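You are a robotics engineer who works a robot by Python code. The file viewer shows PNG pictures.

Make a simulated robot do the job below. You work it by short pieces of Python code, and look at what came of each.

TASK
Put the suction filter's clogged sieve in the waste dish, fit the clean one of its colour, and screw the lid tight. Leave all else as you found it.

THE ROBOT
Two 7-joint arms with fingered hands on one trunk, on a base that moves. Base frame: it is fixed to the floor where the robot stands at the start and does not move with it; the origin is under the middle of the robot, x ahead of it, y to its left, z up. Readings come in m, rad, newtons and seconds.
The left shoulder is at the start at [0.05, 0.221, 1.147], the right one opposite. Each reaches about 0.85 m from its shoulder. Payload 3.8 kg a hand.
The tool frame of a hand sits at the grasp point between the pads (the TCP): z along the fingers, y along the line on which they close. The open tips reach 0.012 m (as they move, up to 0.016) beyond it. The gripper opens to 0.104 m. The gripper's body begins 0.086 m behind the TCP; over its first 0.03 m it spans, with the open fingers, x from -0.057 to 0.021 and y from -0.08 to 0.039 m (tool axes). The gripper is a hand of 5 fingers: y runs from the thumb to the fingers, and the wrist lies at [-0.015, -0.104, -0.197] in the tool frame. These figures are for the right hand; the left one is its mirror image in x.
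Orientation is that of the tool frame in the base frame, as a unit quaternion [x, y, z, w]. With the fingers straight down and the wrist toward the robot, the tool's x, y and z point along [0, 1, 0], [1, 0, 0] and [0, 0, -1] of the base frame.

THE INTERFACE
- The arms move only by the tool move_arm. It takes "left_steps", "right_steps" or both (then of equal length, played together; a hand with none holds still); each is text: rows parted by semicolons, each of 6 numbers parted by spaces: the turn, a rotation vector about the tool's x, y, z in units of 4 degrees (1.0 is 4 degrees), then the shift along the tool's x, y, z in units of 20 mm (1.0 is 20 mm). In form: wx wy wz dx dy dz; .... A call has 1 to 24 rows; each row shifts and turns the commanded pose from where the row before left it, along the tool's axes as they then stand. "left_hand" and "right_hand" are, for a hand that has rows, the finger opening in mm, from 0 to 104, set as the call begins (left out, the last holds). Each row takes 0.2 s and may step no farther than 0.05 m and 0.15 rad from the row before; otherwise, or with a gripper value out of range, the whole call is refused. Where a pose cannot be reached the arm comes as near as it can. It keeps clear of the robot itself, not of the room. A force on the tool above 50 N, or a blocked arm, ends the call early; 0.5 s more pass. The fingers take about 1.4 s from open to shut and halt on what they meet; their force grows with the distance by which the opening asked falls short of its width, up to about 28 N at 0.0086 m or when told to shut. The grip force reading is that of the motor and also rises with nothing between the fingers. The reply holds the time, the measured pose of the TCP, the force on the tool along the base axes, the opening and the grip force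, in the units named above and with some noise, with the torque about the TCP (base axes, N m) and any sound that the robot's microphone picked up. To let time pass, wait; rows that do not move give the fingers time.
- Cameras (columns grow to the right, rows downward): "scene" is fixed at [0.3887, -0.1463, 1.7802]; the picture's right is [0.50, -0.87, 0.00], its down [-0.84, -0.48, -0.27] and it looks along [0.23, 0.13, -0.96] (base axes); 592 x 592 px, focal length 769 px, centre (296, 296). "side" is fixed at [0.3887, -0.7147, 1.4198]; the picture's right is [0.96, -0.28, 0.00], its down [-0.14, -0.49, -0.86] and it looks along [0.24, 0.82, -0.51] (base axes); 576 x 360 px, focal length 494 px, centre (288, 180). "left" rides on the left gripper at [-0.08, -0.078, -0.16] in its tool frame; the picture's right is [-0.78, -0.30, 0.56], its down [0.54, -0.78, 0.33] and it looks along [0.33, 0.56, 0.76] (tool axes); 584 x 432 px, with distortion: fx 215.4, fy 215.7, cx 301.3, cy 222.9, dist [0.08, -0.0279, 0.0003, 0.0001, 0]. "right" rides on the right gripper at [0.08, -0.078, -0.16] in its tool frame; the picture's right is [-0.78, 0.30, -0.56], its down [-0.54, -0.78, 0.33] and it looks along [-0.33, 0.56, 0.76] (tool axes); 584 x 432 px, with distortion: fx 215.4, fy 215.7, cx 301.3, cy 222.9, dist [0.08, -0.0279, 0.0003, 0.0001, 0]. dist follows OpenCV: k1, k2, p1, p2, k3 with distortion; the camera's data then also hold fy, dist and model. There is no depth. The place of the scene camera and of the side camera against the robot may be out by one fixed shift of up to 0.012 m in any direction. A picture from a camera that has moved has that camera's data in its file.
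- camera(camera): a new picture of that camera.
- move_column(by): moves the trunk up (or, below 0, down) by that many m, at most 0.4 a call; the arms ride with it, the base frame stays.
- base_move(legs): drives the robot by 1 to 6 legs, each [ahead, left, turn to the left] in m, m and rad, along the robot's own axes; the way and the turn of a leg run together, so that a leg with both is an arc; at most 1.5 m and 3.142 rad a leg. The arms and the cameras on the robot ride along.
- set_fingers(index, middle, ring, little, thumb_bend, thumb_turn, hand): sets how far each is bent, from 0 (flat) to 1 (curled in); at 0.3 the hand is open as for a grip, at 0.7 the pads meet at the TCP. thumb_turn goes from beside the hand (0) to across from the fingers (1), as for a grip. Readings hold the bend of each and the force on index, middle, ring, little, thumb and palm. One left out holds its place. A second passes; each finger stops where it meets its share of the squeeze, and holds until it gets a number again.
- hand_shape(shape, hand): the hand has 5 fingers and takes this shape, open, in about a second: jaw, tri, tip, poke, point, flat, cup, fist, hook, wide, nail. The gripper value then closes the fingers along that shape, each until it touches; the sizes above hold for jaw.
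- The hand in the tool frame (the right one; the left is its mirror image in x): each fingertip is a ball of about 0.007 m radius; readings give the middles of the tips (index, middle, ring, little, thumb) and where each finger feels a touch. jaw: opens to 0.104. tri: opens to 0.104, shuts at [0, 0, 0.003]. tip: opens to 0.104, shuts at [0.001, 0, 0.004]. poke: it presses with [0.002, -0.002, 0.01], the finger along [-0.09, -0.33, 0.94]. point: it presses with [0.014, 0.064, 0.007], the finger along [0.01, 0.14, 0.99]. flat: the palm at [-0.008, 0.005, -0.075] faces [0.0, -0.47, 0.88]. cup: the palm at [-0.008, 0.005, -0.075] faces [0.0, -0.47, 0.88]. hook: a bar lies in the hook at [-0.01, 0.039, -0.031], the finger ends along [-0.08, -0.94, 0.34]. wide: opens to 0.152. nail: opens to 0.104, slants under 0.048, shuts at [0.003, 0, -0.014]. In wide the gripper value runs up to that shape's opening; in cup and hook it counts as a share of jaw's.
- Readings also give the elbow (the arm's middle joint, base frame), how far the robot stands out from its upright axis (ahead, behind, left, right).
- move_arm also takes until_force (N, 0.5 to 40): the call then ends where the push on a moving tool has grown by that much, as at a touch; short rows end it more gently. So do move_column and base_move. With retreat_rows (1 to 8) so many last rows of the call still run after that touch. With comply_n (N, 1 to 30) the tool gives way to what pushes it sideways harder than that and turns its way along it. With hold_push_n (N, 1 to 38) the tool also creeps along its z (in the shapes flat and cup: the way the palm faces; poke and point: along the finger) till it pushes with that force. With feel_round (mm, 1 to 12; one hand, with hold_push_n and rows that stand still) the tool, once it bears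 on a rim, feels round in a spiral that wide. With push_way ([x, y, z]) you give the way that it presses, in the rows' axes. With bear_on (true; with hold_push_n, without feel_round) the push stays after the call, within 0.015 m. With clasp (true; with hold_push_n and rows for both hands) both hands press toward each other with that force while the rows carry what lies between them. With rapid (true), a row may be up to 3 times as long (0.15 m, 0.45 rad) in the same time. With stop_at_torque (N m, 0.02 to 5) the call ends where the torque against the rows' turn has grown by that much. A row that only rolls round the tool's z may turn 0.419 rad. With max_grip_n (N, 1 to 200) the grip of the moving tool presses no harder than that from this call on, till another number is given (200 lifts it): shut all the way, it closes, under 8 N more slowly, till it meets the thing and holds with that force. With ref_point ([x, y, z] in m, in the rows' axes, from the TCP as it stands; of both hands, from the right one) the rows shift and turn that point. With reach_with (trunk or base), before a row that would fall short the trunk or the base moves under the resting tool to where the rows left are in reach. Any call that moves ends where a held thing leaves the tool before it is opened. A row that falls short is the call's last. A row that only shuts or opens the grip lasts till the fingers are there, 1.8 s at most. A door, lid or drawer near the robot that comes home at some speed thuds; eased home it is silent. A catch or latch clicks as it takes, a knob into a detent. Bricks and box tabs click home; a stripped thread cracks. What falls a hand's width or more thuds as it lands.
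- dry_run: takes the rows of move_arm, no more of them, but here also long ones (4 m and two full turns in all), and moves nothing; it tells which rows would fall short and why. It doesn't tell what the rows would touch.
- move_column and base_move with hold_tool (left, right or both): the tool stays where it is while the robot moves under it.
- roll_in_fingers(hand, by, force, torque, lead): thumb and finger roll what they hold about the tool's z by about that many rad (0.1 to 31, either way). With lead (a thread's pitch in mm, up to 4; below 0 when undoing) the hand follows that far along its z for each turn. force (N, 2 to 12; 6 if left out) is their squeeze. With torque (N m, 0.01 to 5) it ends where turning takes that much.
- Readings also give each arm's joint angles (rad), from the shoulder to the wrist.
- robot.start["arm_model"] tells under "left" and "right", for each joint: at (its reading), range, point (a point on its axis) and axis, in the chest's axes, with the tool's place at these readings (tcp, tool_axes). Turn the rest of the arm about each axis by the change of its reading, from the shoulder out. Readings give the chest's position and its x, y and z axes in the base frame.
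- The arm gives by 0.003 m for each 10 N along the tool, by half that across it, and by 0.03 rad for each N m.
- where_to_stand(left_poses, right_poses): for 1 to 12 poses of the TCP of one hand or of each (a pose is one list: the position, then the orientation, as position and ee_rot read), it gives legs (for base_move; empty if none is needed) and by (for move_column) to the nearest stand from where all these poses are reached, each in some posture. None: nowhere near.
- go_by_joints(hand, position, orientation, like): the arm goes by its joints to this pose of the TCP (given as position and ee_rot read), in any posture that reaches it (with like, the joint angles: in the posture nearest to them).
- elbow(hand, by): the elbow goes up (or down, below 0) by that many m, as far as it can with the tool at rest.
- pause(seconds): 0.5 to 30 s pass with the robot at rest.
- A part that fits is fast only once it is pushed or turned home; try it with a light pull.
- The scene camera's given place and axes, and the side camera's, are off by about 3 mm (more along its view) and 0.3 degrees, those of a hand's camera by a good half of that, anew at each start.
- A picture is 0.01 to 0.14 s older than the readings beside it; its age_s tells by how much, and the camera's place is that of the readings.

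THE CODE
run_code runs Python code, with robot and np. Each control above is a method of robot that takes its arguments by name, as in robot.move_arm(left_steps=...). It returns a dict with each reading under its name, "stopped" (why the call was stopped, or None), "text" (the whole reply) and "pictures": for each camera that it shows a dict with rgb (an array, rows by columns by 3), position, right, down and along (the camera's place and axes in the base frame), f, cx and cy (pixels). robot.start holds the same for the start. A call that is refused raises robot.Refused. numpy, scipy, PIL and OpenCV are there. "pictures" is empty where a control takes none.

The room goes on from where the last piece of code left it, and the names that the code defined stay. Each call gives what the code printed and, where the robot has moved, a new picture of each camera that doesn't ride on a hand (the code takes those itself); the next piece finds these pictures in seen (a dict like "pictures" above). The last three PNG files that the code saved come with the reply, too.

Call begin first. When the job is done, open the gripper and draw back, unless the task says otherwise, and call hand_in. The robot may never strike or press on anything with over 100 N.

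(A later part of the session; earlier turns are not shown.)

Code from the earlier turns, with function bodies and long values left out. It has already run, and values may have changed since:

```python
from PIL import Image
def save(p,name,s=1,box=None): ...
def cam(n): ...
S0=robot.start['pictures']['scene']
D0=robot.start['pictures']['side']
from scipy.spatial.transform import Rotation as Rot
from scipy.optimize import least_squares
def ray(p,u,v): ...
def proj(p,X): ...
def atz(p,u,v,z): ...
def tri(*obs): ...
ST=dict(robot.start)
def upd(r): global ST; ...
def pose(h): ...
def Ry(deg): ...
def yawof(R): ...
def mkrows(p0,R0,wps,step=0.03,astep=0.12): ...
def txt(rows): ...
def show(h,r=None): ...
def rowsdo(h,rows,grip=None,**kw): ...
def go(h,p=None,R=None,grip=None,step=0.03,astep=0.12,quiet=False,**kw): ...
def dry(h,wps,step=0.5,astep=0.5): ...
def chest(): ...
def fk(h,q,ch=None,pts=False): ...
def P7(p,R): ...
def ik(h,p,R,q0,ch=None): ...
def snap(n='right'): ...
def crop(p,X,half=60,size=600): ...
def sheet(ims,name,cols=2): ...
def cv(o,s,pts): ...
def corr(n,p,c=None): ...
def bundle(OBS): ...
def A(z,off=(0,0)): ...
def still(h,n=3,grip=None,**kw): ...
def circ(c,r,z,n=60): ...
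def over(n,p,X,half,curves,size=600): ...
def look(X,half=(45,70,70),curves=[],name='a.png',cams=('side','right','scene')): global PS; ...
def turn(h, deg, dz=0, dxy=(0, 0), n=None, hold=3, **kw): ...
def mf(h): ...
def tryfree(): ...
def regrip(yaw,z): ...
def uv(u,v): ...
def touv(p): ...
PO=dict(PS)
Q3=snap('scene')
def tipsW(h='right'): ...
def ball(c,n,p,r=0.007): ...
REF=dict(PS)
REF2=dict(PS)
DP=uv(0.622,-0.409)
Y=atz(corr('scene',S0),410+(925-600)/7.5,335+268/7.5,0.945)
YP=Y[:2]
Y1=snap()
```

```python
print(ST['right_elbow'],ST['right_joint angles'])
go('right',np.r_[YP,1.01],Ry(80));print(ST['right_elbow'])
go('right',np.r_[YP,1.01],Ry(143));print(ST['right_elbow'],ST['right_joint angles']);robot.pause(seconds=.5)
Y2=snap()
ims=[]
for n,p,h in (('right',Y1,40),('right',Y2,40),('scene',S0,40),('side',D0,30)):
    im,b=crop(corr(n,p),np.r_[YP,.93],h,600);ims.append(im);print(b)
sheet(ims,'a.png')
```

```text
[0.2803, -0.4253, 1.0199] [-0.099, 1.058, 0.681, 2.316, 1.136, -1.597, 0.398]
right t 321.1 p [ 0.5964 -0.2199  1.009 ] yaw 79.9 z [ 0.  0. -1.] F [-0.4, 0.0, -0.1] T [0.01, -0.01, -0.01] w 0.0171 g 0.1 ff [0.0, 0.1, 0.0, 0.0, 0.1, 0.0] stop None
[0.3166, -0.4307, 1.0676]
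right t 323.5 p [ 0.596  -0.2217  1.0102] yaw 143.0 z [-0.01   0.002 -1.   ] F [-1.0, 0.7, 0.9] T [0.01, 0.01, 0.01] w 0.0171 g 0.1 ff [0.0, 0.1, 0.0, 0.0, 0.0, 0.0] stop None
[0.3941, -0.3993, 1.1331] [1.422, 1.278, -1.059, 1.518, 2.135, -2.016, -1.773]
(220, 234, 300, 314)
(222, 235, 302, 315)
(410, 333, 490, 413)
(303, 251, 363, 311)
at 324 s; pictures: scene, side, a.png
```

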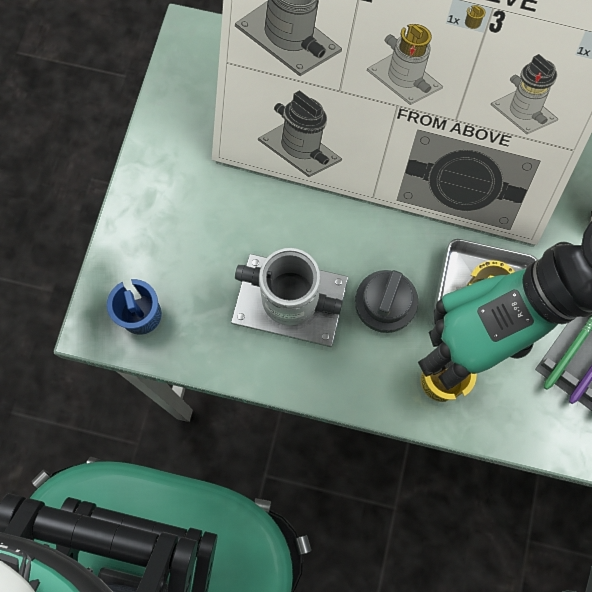

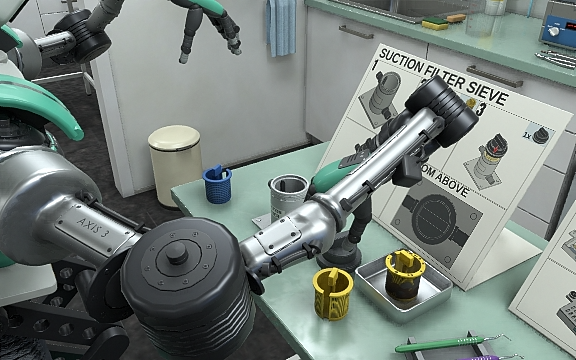

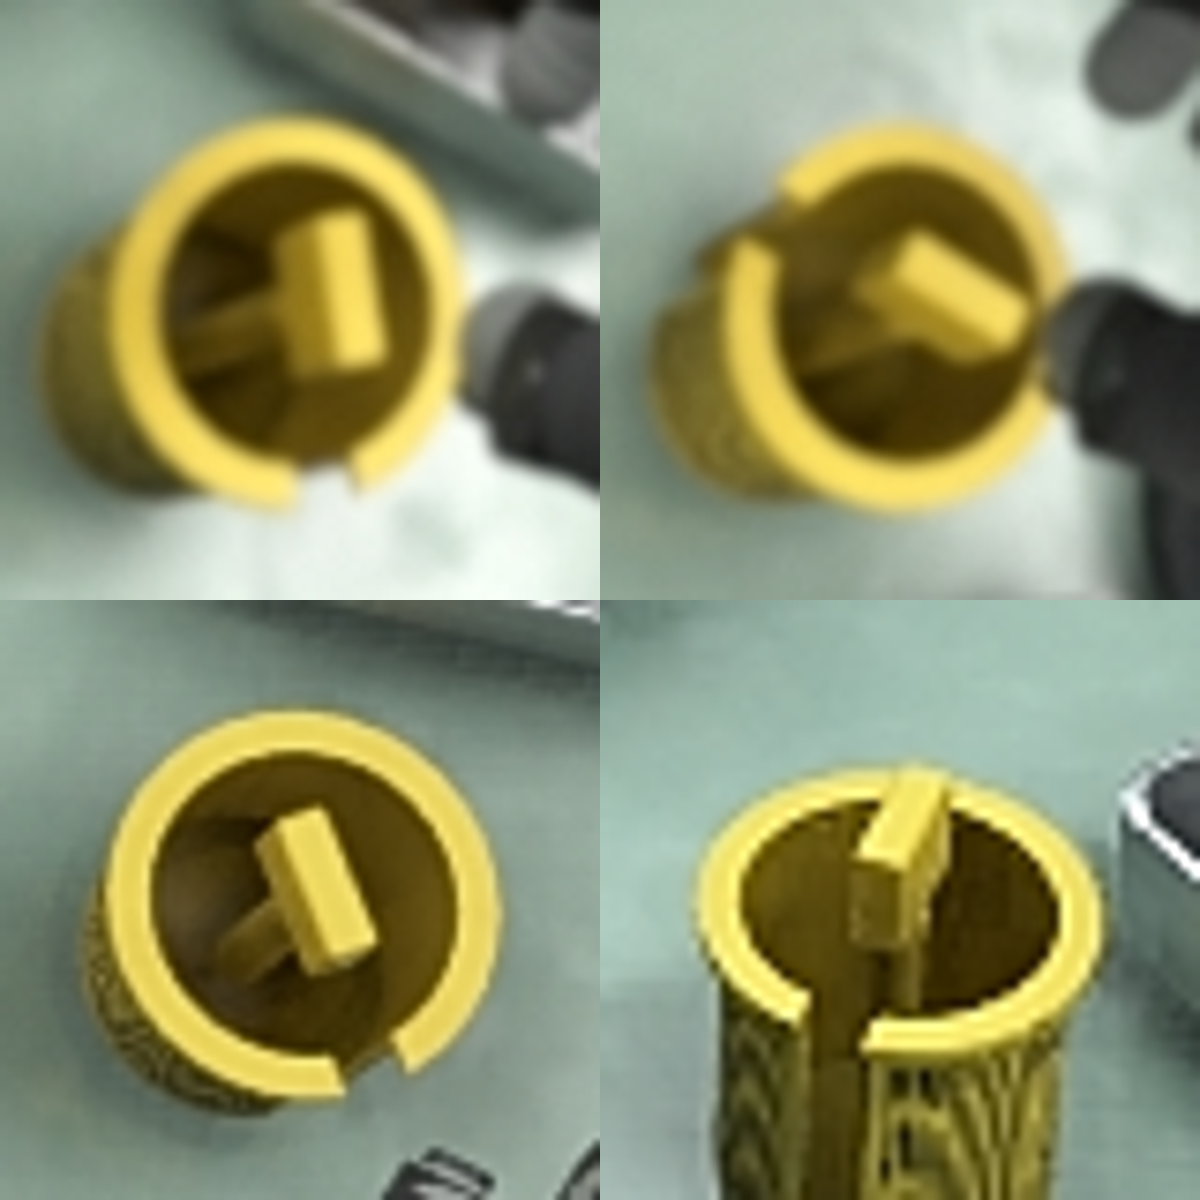

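```python
O3=[('right',Y2,cv((222,235),7.5,dict(LF=(317,228),LN=(292,265),RF=(432,303),RN=(412,345),kF=(178,185),kN=(140,238)))),
('right',Y1,cv((220,234),7.5,dict(LF=(337,365),LN=(388,360),RF=(320,217),RN=(365,208),kF=(298,510),kN=(365,492)))),
('scene',S0,cv((410,333),7.5,dict(LF=(338,362),LN=(378,343),RF=(280,222),RN=(320,205),kF=(345,494),kN=(410,473)))),
('side',D0,cv((303,251),10,dict(LF=(257,252),LN=(297,262),RF=(308,168),RN=(350,176),kF=(190,412),kN=(265,442))))]
for sub in (O3,O3[:2],O3[2:]):
    X3={k:tri(*[(corr(n,p),*ob[k]) for n,p,ob in sub])[0] for k in O3[0][2]}
    T=np.mean([X3[k] for k in('LN','RN','LF','RF')],0);d=X3['LN']+X3['LF']-X3['RN']-X3['RF'];k=(X3['kF']+X3['kN'])/2-T
    print(T,np.degrees(np.arctan2(d[1],d[0])),np.linalg.norm(d)/2,np.degrees(np.arctan2(k[1],k[0])),k)
dry('right',[(np.r_[YP,0.98],Ry(143)),(np.r_[YP,0.945],Ry(143)),(np.r_[YP,1.0],Ry(143)),(np.r_[YP,1.07],Ry(143)),(np.r_[YP,1.07],Ry(80)),(A(1.07),Ry(14.5))])
```

```text
[ 0.5961 -0.2214  0.9478] -131.57736408528345 0.02175866804000198 -130.93876611570462 [-0.0187 -0.0215 -0.0165]
[ 0.5963 -0.2211  0.9484] -131.83753845592352 0.02173002012633106 -130.14635026285336 [-0.0184 -0.0219 -0.0175]
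[ 0.5957 -0.2218  0.9478] -131.29529006205647 0.02187561681190346 -131.64156971319542 [-0.0188 -0.0212 -0.0157]
every row is in reach
right fingertips at the last pose, as now bent (base frame): [[0.607, -0.004, 1.066], [0.612, -0.021, 1.067], [0.593, -0.042, 1.125], [0.595, -0.053, 1.132], [0.577, -0.021, 1.066]]
at 324 s; pictures: scene, side
```

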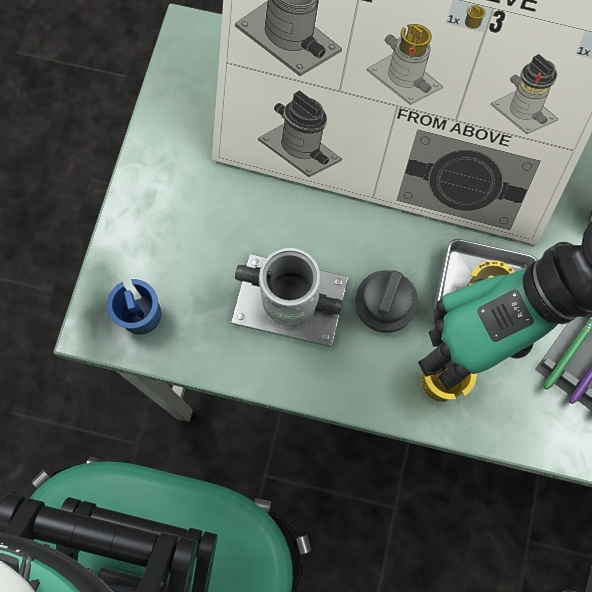

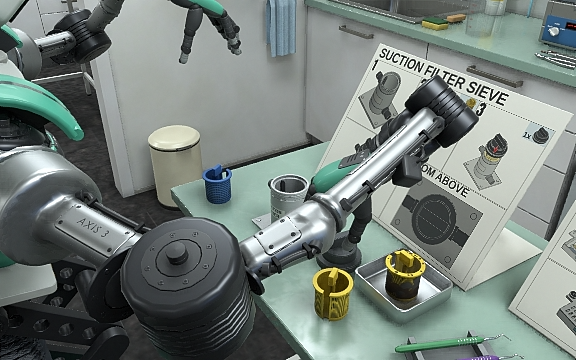

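```python
YP=np.array([0.5961,-0.2214]);YY=138.7
go('right',np.r_[YP,0.985],Ry(YY))
go('right',np.r_[YP,0.968],Ry(YY),step=0.006)
def settle(h,p,R,tol=0.0008,n=4,gain=0.7):
    for i in range(n):
        p0,R0=pose(h)
        if np.linalg.norm(p-p0)<tol and (R0.inv()*R).magnitude()<0.008:break
        go(h,p0+gain*(p-p0),R0*Rot.from_rotvec(gain*(R0.inv()*R).as_rotvec()),quiet=True)
        still(h,2)
    show(h)
settle('right',np.r_[YP,0.968],Ry(YY))
turn('right',0,0.9505-pose('right')[0][2],n=5,hold=0,until_force=2.5)
still('right',2);show('right');print(ST['right_elbow'])
look(np.r_[YP,.94],half=(35,45,45),cams=('side','right'))
```

```text
right t 324.7 p [ 0.5951 -0.2219  0.9854] yaw 138.4 z [ 0.005 -0.002 -1.   ] F [0.5, -0.4, 0.2] T [0.01, 0.01, -0.01] w 0.0171 g 0.1 ff [0.0, 0.1, 0.0, 0.0, 0.0, 0.0] stop None
right t 325.7 p [ 0.598  -0.2215  0.968 ] yaw 138.9 z [-0.003  0.003 -1.   ] F [0.2, -0.7, -0.9] T [0.0, 0.0, 0.01] w 0.0171 g 0.1 ff [0.0, 0.1, 0.0, 0.0, 0.1, 0.1] stop None
right t 330.0 p [ 0.597  -0.2217  0.9681] yaw 139.0 z [-0.006 -0.005 -1.   ] F [0.3, -0.1, -0.7] T [-0.02, 0.0, 0.02] w 0.0171 g 0.1 ff [0.1, 0.1, 0.0, 0.1, 0.0, 0.0] stop None
right t 331.3 p [ 0.5958 -0.2217  0.952 ] yaw 139.0 z [-0.008 -0.006 -1.   ] F [-0.2, 0.1, -0.4] T [0.0, 0.0, 0.01] w 0.0171 g 0.1 ff [0.0, 0.1, 0.0, 0.0, 0.0, 0.0] stop None
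right t 331.8 p [ 0.5959 -0.2216  0.9521] yaw 139.0 z [-0.006 -0.005 -1.   ] F [-0.3, 1.0, -1.5] T [0.01, 0.05, -0.05] w 0.0171 g 0.1 ff [0.0, 0.1, 0.0, 0.0, 0.0, 0.0] stop None
[0.3842, -0.4075, 1.1236]
at 332 s; pictures: scene, side, a.png
```

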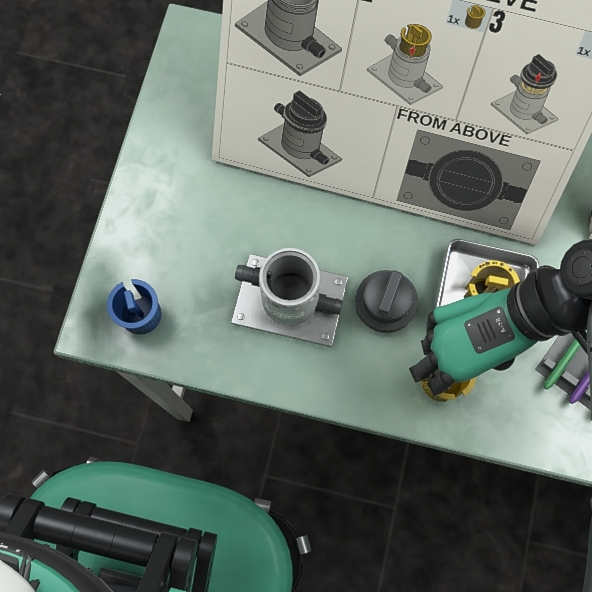

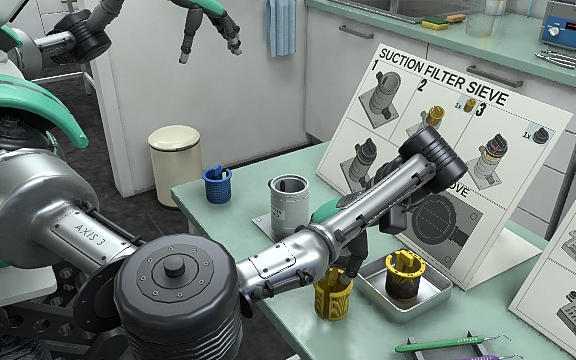

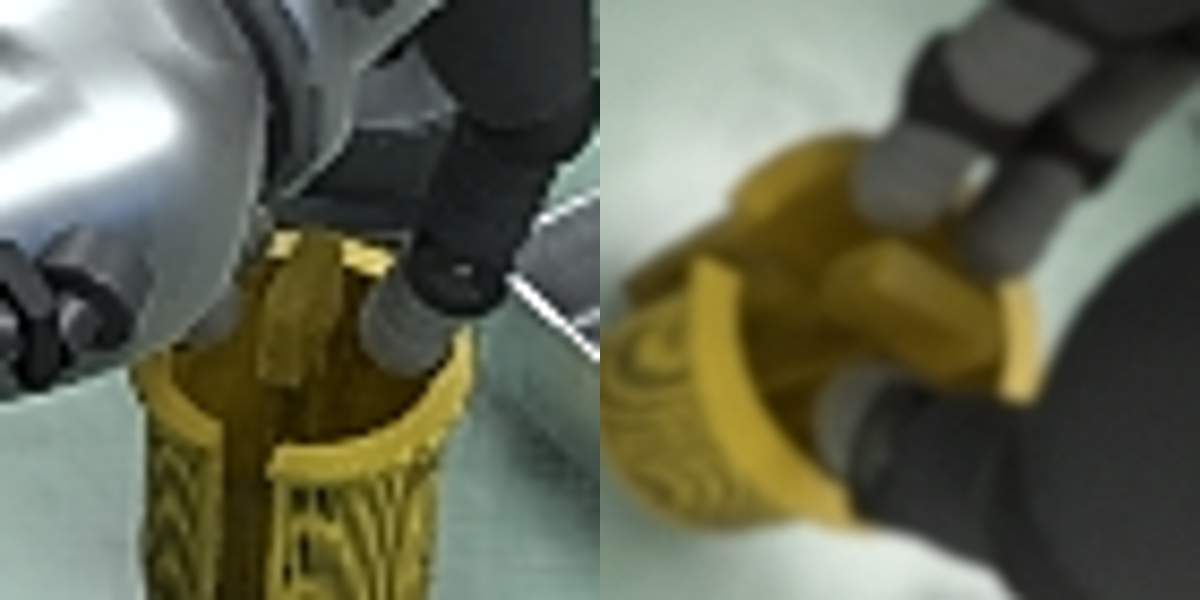

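```python
turn('right',0,-0.0015,hold=2)
still('right',5,0,max_grip_n=12);still('right',3);show('right');print(mf('right'),ST['right_fingertips'],ST.get('right_touch'))
turn('right',0,0.012,n=4,hold=0)
turn('right',0,0.05,n=5,hold=2)
N1=snap()
def tcrop(p,box=(235,205,335,305),s=6): return Image.fromarray(p['rgb']).crop(box).resize(((box[2]-box[0])*s,(box[3]-box[1])*s),Image.BICUBIC)
sheet([tcrop(REF['right']),tcrop(REF2['right']),tcrop(N1)],'a.png',3)
```

```text
right t 332.5 p [ 0.5954 -0.2231  0.9492] yaw 139.0 z [-0.006 -0.005 -1.   ] F [0.0, 0.5, -0.2] T [-0.01, 0.0, 0.04] w 0.0171 g 0.2 ff [0.1, 0.1, 0.0, 0.1, 0.0, 0.0] stop None
right t 335.0 p [ 0.5954 -0.2231  0.9492] yaw 139.0 z [-0.008 -0.006 -1.   ] F [0.0, -0.1, 0.3] T [0.01, 0.0, 0.03] w 0.0045 g 12.2 ff [6.1, 4.6, 0.0, 0.0, 10.7, 0.1] stop None
[0.01 0.08 0.2 ] [[0.0094, 0.0078, 0.0041], [-0.0095, 0.01, 0.0033], [-0.0244, -0.0038, -0.0662], [-0.0374, -0.006, -0.0707], [0.0003, -0.0094, 0.002]] [[0.0077, 0.0034, 0.0044], [-0.0098, 0.0045, 0.0042], None, None, [0.0, -0.004, 0.0033]]
right t 336.1 p [ 0.5971 -0.2215  0.9603] yaw 139.0 z [-0.006 -0.005 -1.   ] F [-0.2, 0.6, -0.3] T [0.04, 0.01, 0.0] w 0.0045 g 12.0 ff [6.0, 4.7, 0.0, 0.0, 10.7, 0.0] stop None
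right t 337.7 p [ 0.5946 -0.2224  1.0116] yaw 139.0 z [-0.006 -0.005 -1.   ] F [-0.7, -0.8, -0.1] T [0.0, 0.03, -0.01] w 0.0045 g 12.6 ff [6.1, 4.7, 0.0, 0.0, 10.7, 0.1] stop None
at 338 s; pictures: scene, side, a.png
```

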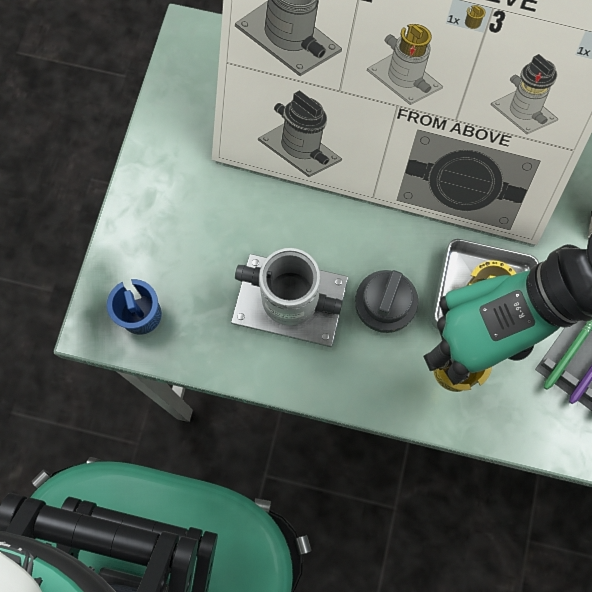

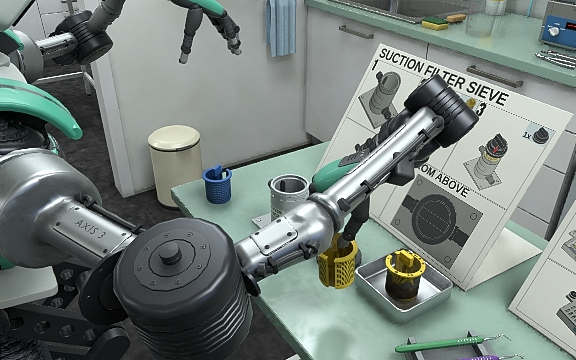

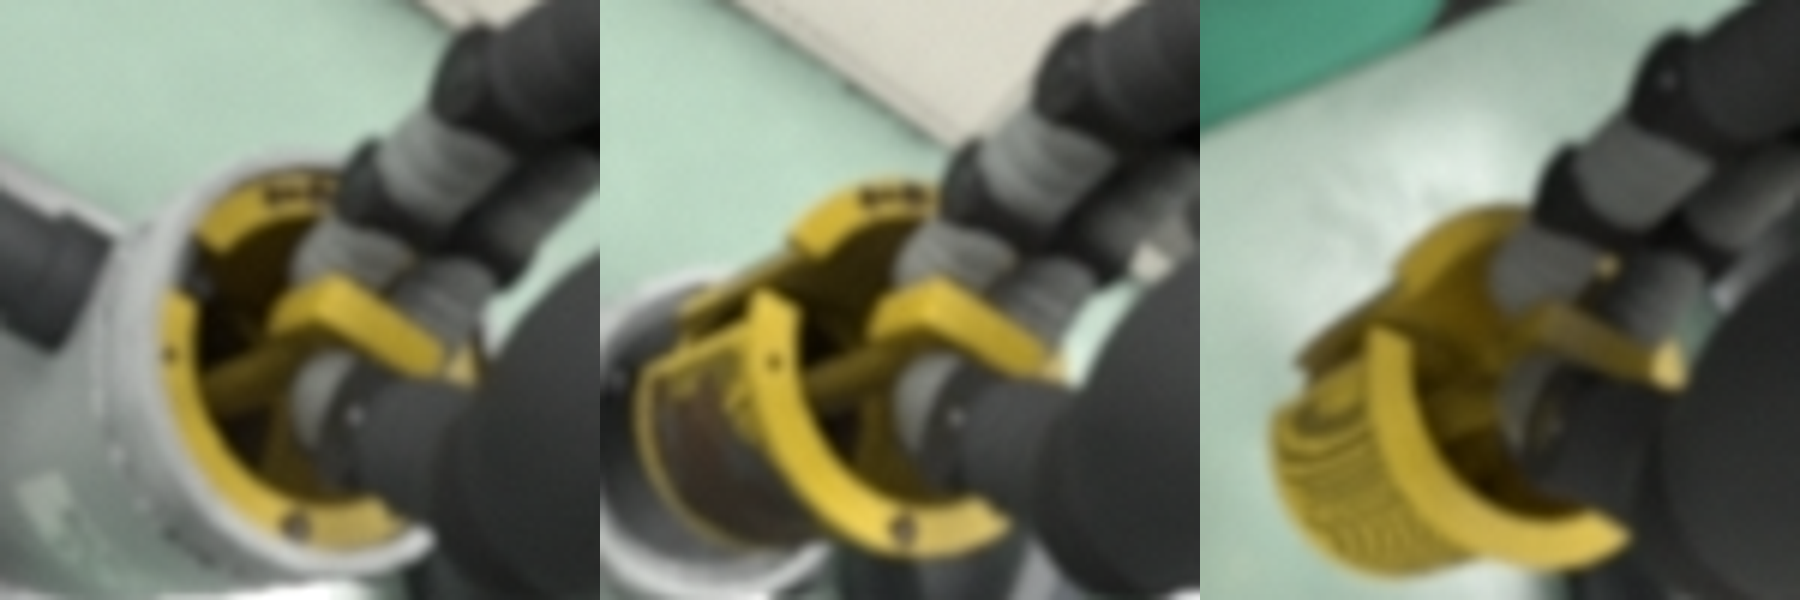

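```python
go('right',np.r_[YP,1.075],Ry(YY),step=0.015)
go('right',np.r_[YP,1.075],Ry(80),astep=0.1)
go('right',A(1.075),Ry(14.5),step=0.015,astep=0.1)
settle('right',A(1.07),Ry(14.5));print(ST['right_elbow'],ST['right_fingertips'])
N2={n:snap(n) for n in('right','side','scene')}
sb=(262,120,322,205)
sheet([tcrop(REF2['right']),tcrop(N2['right'])],'a.png',2)
sheet([tcrop(REF2['side'],sb,10),tcrop(N2['side'],sb,10)],'b.png',2)
```

```text
right t 339.4 p [ 0.5976 -0.2219  1.075 ] yaw 138.7 z [ 0.004  0.002 -1.   ] F [-0.2, 0.4, -0.6] T [-0.01, 0.01, 0.01] w 0.0041 g 11.8 ff [5.9, 4.7, 0.1, 0.0, 10.6, 0.1] stop None
right t 341.9 p [ 0.5953 -0.2212  1.0745] yaw 80.0 z [-0.    -0.002 -1.   ] F [-0.4, -0.1, 0.0] T [0.08, 0.01, 0.04] w 0.0041 g 11.8 ff [6.1, 4.8, 0.1, 0.1, 10.5, 0.0] stop None
right t 345.1 p [ 0.5944 -0.0157  1.0754] yaw 14.4 z [-0.     0.003 -1.   ] F [-0.2, -0.2, -0.2] T [-0.02, 0.04, 0.01] w 0.0046 g 11.3 ff [6.6, 4.4, 0.0, 0.0, 11.0, 0.1] stop None
right t 349.1 p [ 0.5946 -0.0169  1.0702] yaw 14.4 z [-0.     0.003 -1.   ] F [-0.3, -0.3, 0.6] T [0.0, -0.01, 0.05] w 0.0039 g 11.4 ff [6.5, 4.1, 0.0, 0.0, 10.5, 0.0] stop None
[0.4226, -0.3693, 1.1912] [[0.0094, 0.0078, 0.0041], [-0.0097, 0.0095, 0.0036], [-0.0244, -0.0038, -0.0662], [-0.0374, -0.006, -0.0707], [0.0002, -0.0088, 0.0036]]
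at 349 s; pictures: scene, side, a.png, b.png
```

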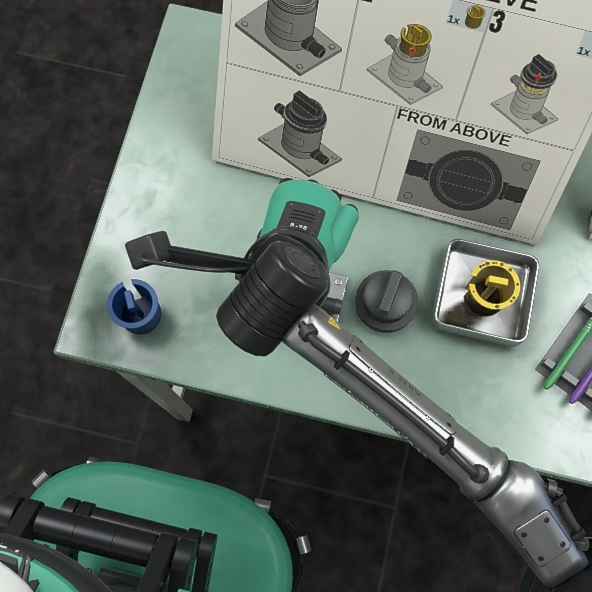

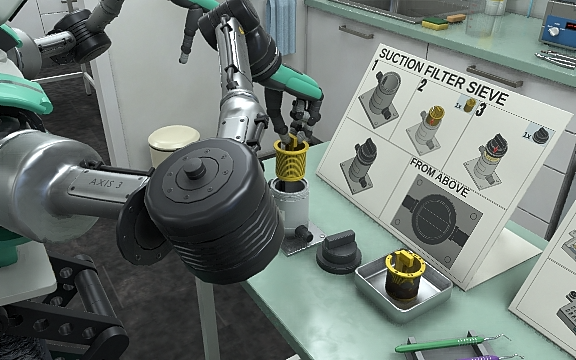

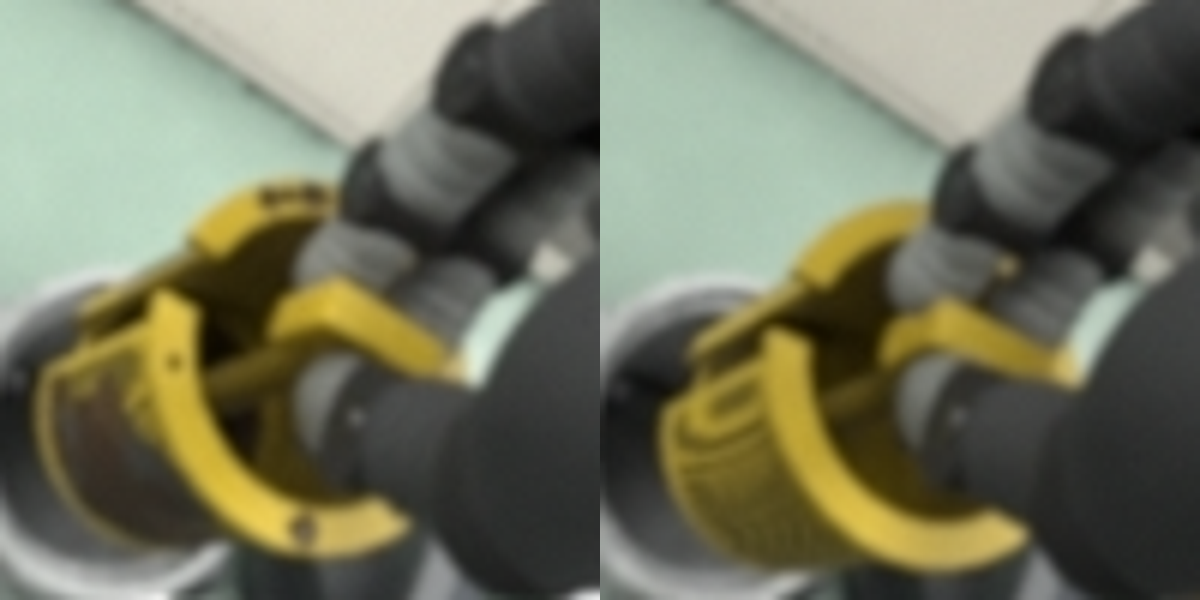

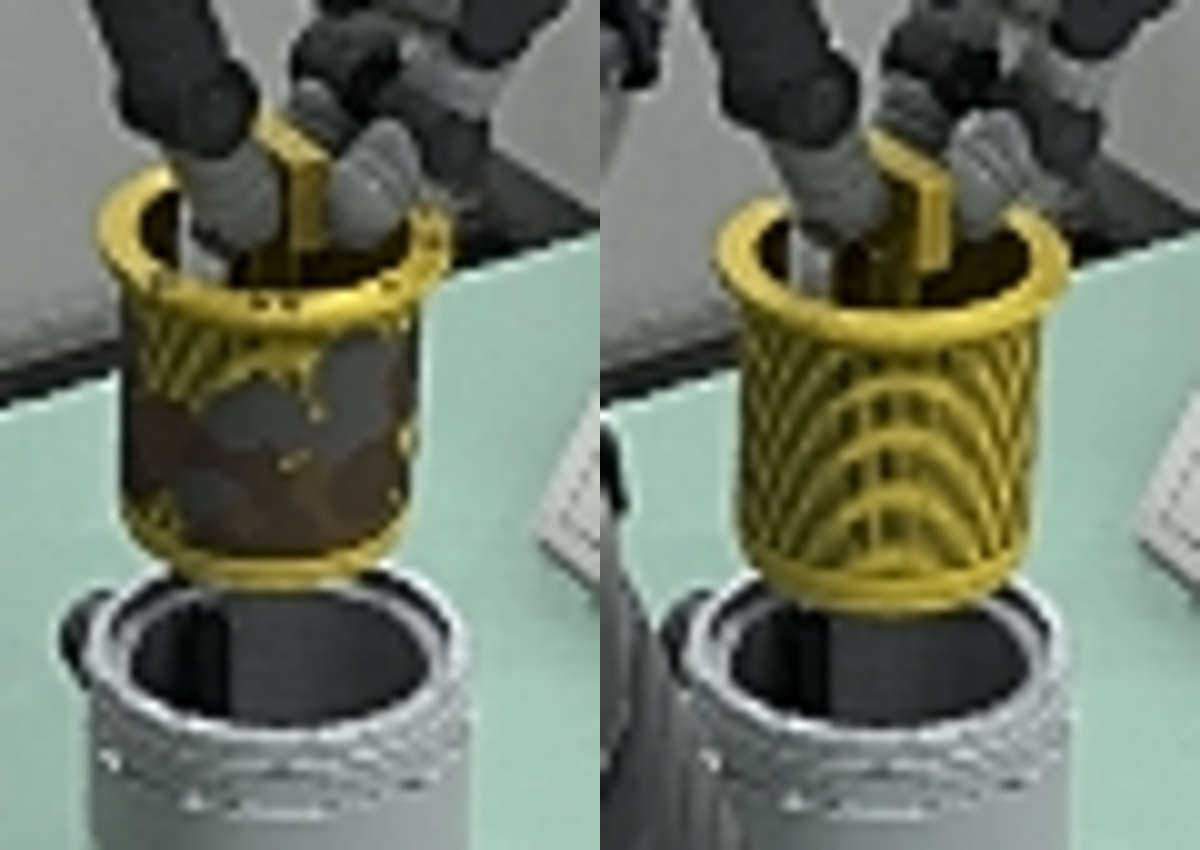

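```python
def model(P,dim=(0.029,0.0225,0.0245,0.052,0.004)):
    Ro,Ri,Rb,Ln,th=dim
    Rm=Rot.from_rotvec([P[3],P[4],0])*Rot.from_euler('z',P[5]);t=np.linspace(0.2,2*np.pi-0.2,70)
    def c(r,z): return P[:3]+Rm.apply(np.c_[r*np.cos(t),r*np.sin(t),np.full(len(t),z)])
    tab=P[:3]+Rm.apply([[a*.011,b*.0035,.017] for a in(-1,1) for b in(-1,1)])
    return [c(Ro,0),c(Ri,0),c(Rb,-Ln),tab]
Ps=np.array([0.5961,-0.2214,0.9312,0,0,np.radians(-131.3)])
cs=model(Ps)
sheet([over(n,p,np.r_[YP,.915],h,cs,600) for n,p,h in (('right',Y1,40),('right',Y2,40),('scene',S0,40),('side',D0,32))],'a.png')
sheet([tcrop(N2['right'],(235,220,325,310),12)],'b.png',1)
sheet([tcrop(N2['side'],(266,128,316,188),18)],'c.png',1)
```

```text
at 349 s; pictures: a.png, b.png, c.png
```

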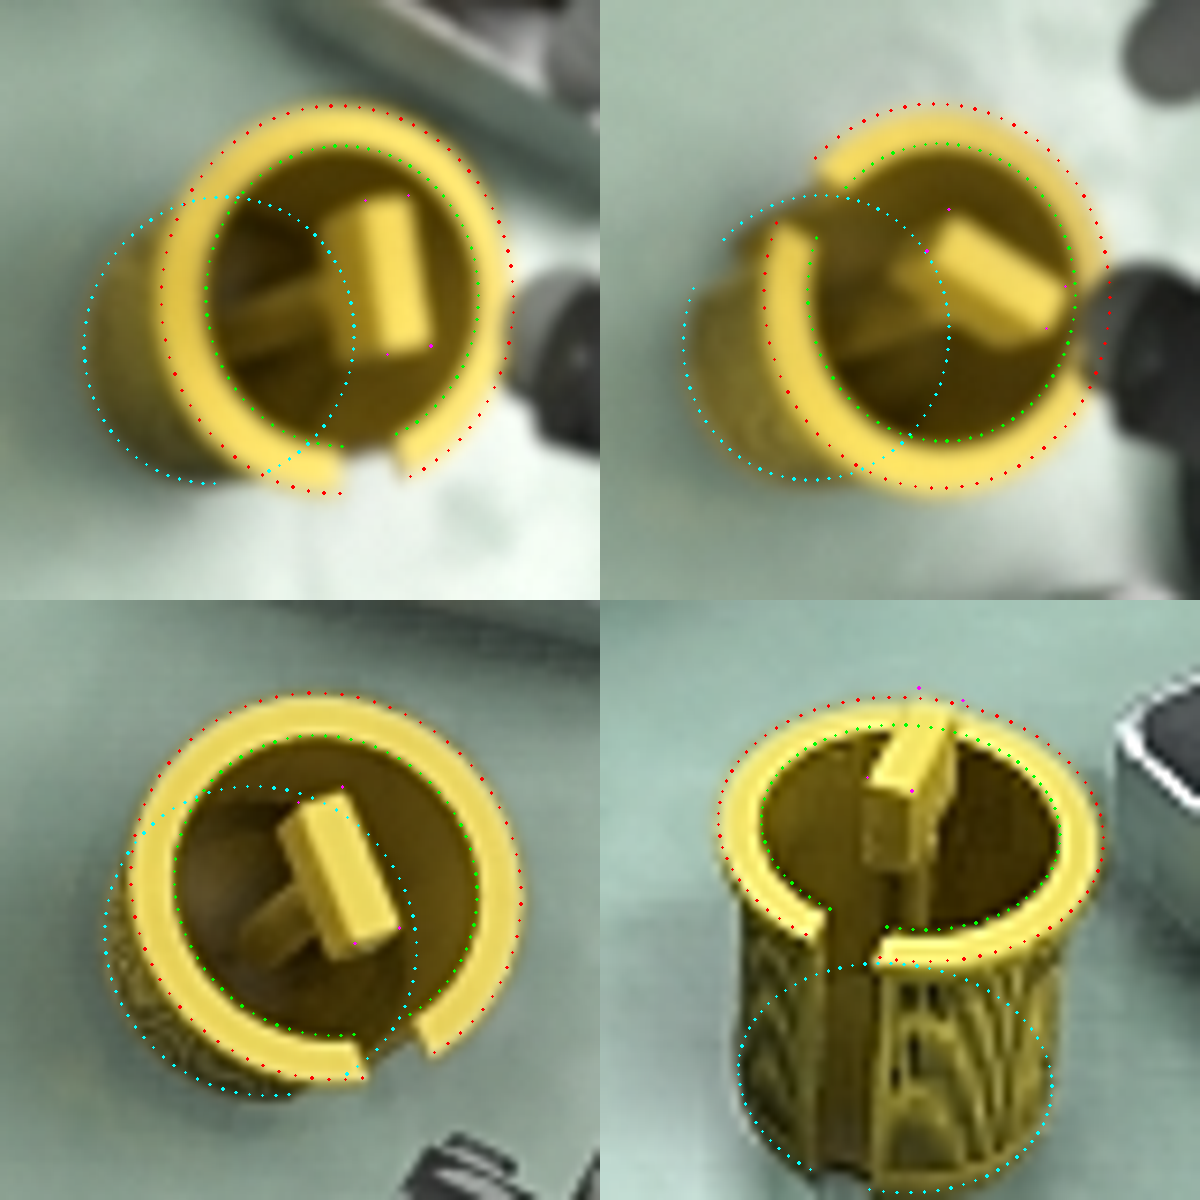

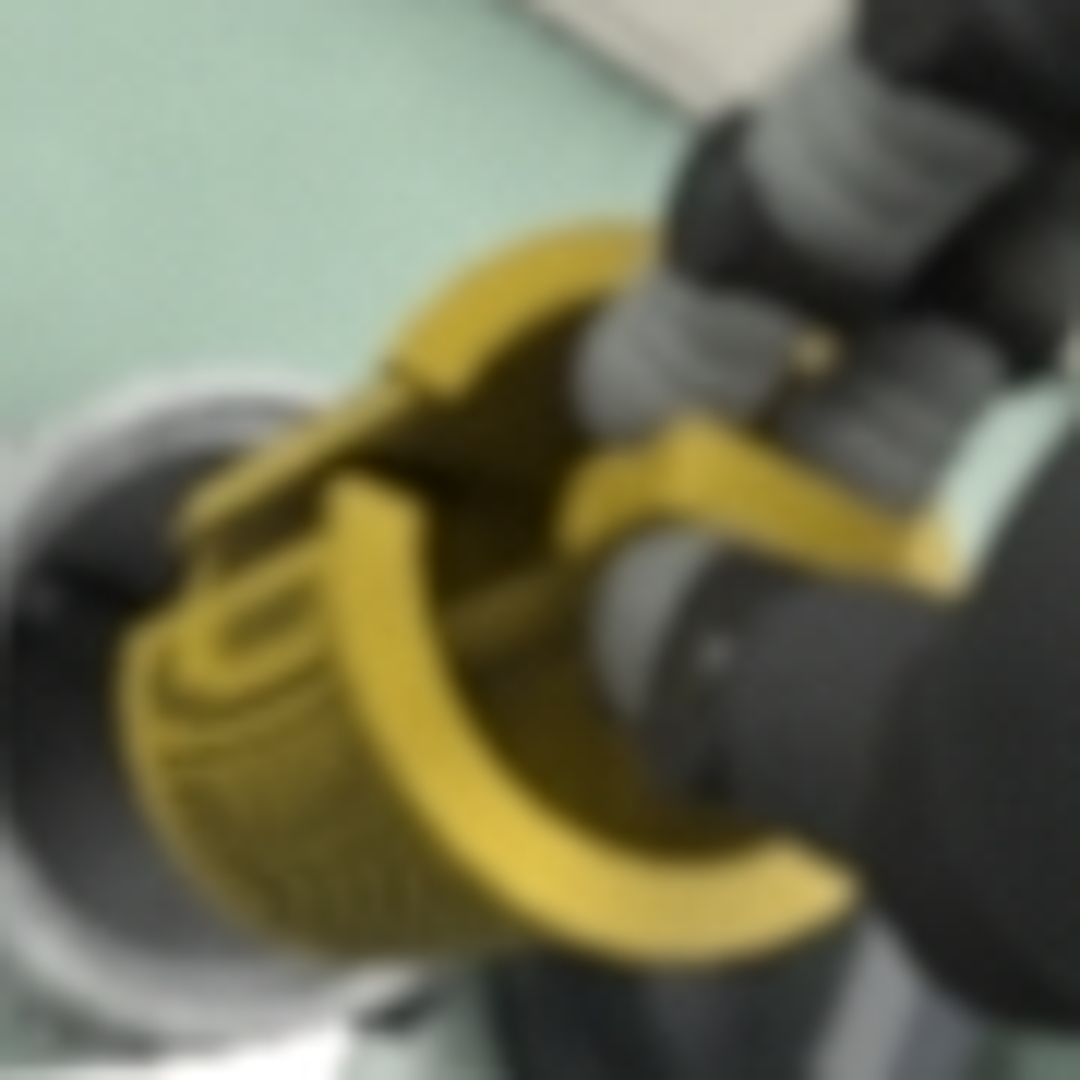

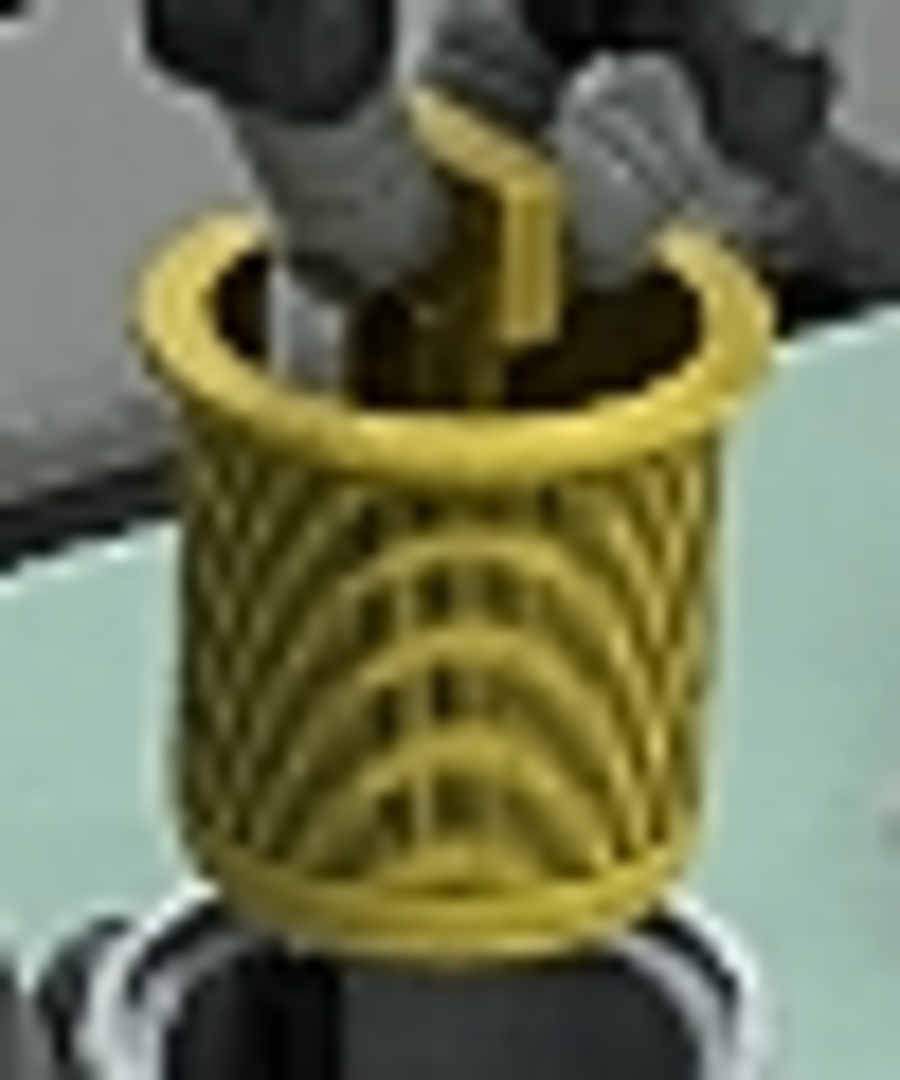

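```python
def fitpose(obs,P0,dim=(0.029,0.0225,0.0245,0.0525)):
    Ro,Ri,Rb,Ln=dim;t=np.linspace(0,2*np.pi,720)
    def f(P):
        Rm=Rot.from_rotvec([P[3],P[4],0])*Rot.from_euler('z',P[5]);r=[]
        for n,p,o,s,cur,pts in obs:
            q=corr(n,p)
            for k,l in cur.items():
                rr,z=dict(o=(Ro,0),i=(Ri,0),b=(Rb,-Ln))[k]
                U=proj(q,P[:3]+Rm.apply(np.c_[rr*np.cos(t),rr*np.sin(t),np.full(len(t),z)]))
                for x in l:
                    x=np.array(o)+np.array(x)/s;j=np.argmin(np.linalg.norm(U-x,axis=1));tg=U[(j+1)%719]-U[j-1 if j else 718];tg/=np.linalg.norm(tg)
                    r.append(tg[0]*(x-U[j])[1]-tg[1]*(x-U[j])[0])
            for Xl,x in pts: r+=list(proj(q,P[:3]+Rm.apply(Xl))[0]-np.array(o)-np.array(x)/s)
        return np.array(r)
    s=least_squares(f,P0,x_scale=[.001]*3+[.02]*3,diff_step=None)
    print('rms',np.sqrt(np.mean(s.fun**2)),'sd',np.sqrt(np.diag(np.linalg.inv(s.jac.T@s.jac)))*0.4);return s.x
w=0.0055
obs=[('right',N2['right'],(235,220),12,dict(o=[(450,295),(520,245),(600,222),(680,965),(780,945)],i=[(422,540),(440,650),(490,755),(570,830),(680,860),(760,848),(490,350),(560,310)],b=[(117,690),(130,770),(170,850),(230,915),(300,955)]),
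 [([.0219,w,0],(422,508)),([.0219,-w,0],(455,398)),([.0285,w,0],(345,472)),([.0285,-w,0],(395,362)),([.0239,w,-.0525],(130,635)),([.0239,-w,-.0525],(175,520))]),
('side',N2['side'],(266,128),18,dict(o=[(135,310),(775,320)],i=[(215,305),(705,315),(460,412)],b=[(175,825),(700,835),(440,965),(280,935),(600,940)]),[])]
PN=fitpose(obs,np.array([0.595,-0.018,1.048,0,0,np.radians(110)]))
def rep(P):
    Rm=Rot.from_rotvec([P[3],P[4],0])*Rot.from_euler('z',P[5])
    print('flange',P[:3],'tilt',np.degrees(P[3:5]),'slot',np.degrees(P[5]),'bottom',P[:3]+Rm.apply([0,0,-.0525]))
rep(PN)
E=snap('side')
c=np.array([0.5936,-0.0168]);hs=[circ(c,.033,.9735),circ(c,.0298,.9735),circ(c,.026,.968)]
sheet([over('right',N2['right'],A(1.02),55,model(PN),600),over('side',N2['side'],A(1.01),45,model(PN)+hs,600),over('scene',Q3,A(.97),40,hs,600),over('scene',robot.start['pictures']['scene'] if 0 else PO['scene'],A(.97),40,hs,600)],'a.png')
```

```text
rms 0.4570812305101128 sd [0.0002 0.0001 0.0003 0.0054 0.0041 0.0084]
flange [ 0.5955 -0.0204  1.0482] tilt [-0.0048  2.5922] slot 106.89097508250158 bottom [ 0.5931 -0.0204  0.9958]
at 349 s; pictures: a.png
```

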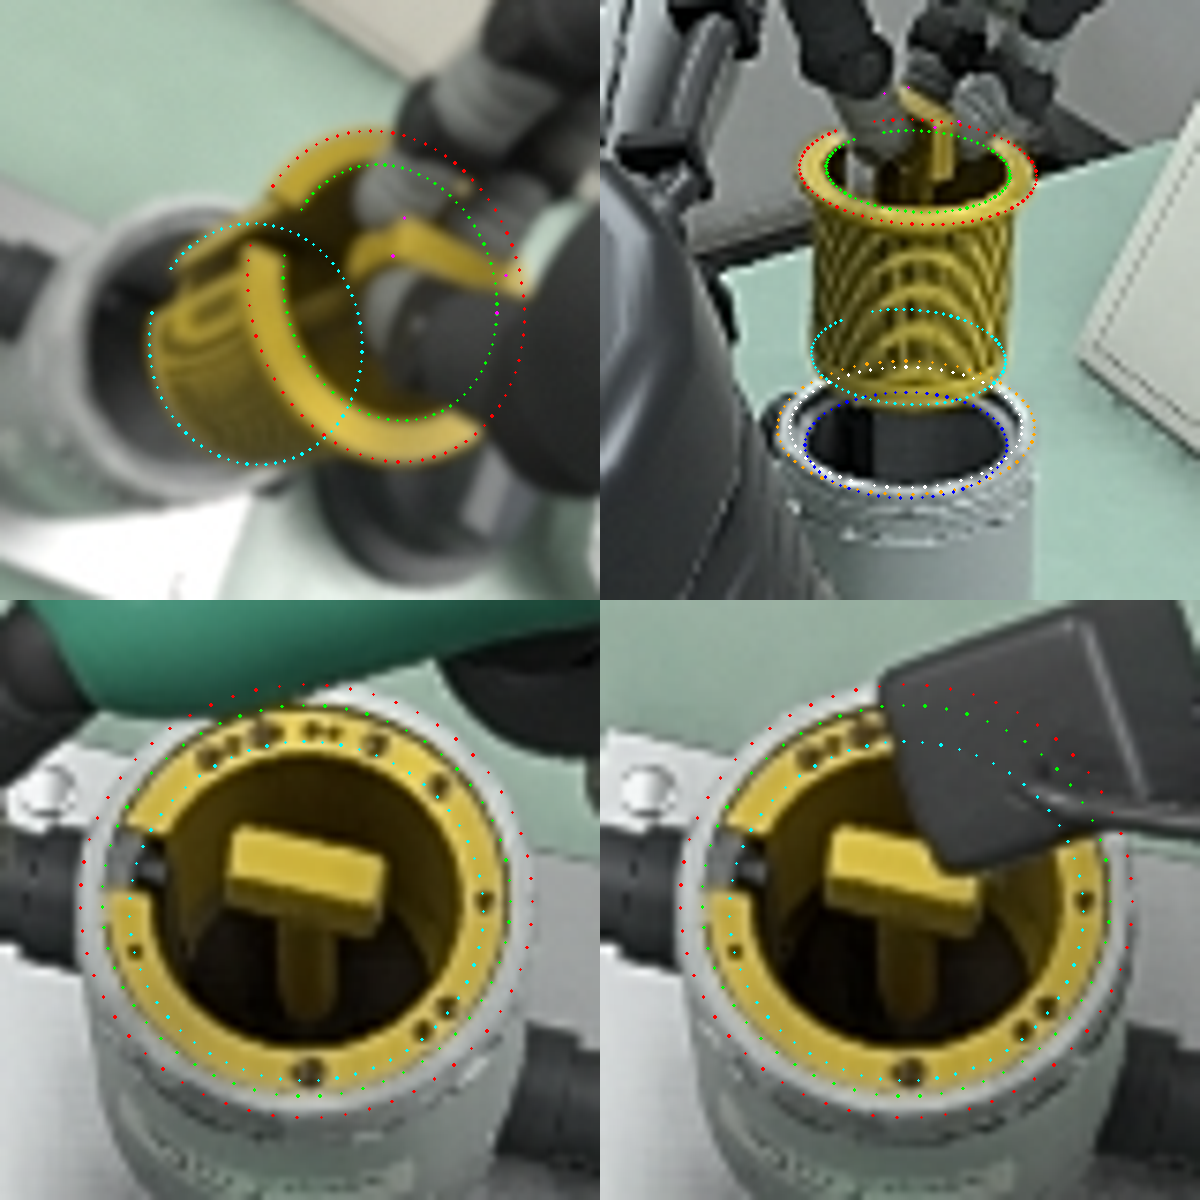

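```python
pt,Rt=N2['right']['tcp']
Rs=Rot.from_rotvec([PN[3],PN[4],0])*Rot.from_euler('z',PN[5])
relR=Rs.inv()*Rt;relp=Rs.inv().apply(pt-PN[:3])
HC=np.array([0.5937,-0.0165])
def toolfor(z,slot=106.0,off=(0,0)):
    R=Rot.from_euler('z',slot,degrees=True);return np.r_[HC+off,z]+R.apply(relp),R*relR
def sievenow():
    p,R=pose('right');Rs=R*relR.inv();ps=p-Rs.apply(relp);m=Rs.as_matrix()
    return ps,Rs
def srep():
    ps,Rs=sievenow();m=Rs.as_matrix();print('  flange',ps,'bottom',ps+Rs.apply([0,0,-.0525]),'slot %.1f'%np.degrees(np.arctan2(m[1,0],m[0,0])),'F',mf('right'))
def smodel():
    ps,Rs=sievenow();m=Rs.as_matrix();a=np.arctan2(m[1,0],m[0,0]);w=(Rs*Rot.from_euler('z',-a)).as_rotvec()
    return model(np.r_[ps,w[:2],a])
go('right',*toolfor(1.031),step=0.006)
settle('right',*toolfor(1.031));srep()
look(A(1.0),half=(40,55,45),cams=('side','right'),curves=smodel()[:3])
```

```text
right t 350.2 p [ 0.5914 -0.0133  1.0527] yaw 13.9 z [ 0.048  0.003 -0.999] F [0.1, 0.3, -0.4] T [0.02, -0.02, 0.0] w 0.0039 g 12.1 ff [6.5, 4.0, 0.0, 0.0, 10.6, 0.1] stop None
right t 350.2 p [ 0.5914 -0.0133  1.0527] yaw 13.9 z [ 0.048  0.003 -0.999] F [0.1, 0.3, -0.4] T [0.02, -0.02, 0.0] w 0.0039 g 12.1 ff [6.5, 4.0, 0.0, 0.0, 10.6, 0.1] stop None
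  flange [ 0.5933 -0.0168  1.0308] bottom [ 0.5935 -0.0168  0.9783] slot 106.4 F [-0.2  -0.03 -0.17]
at 350 s; pictures: scene, side, a.png
```

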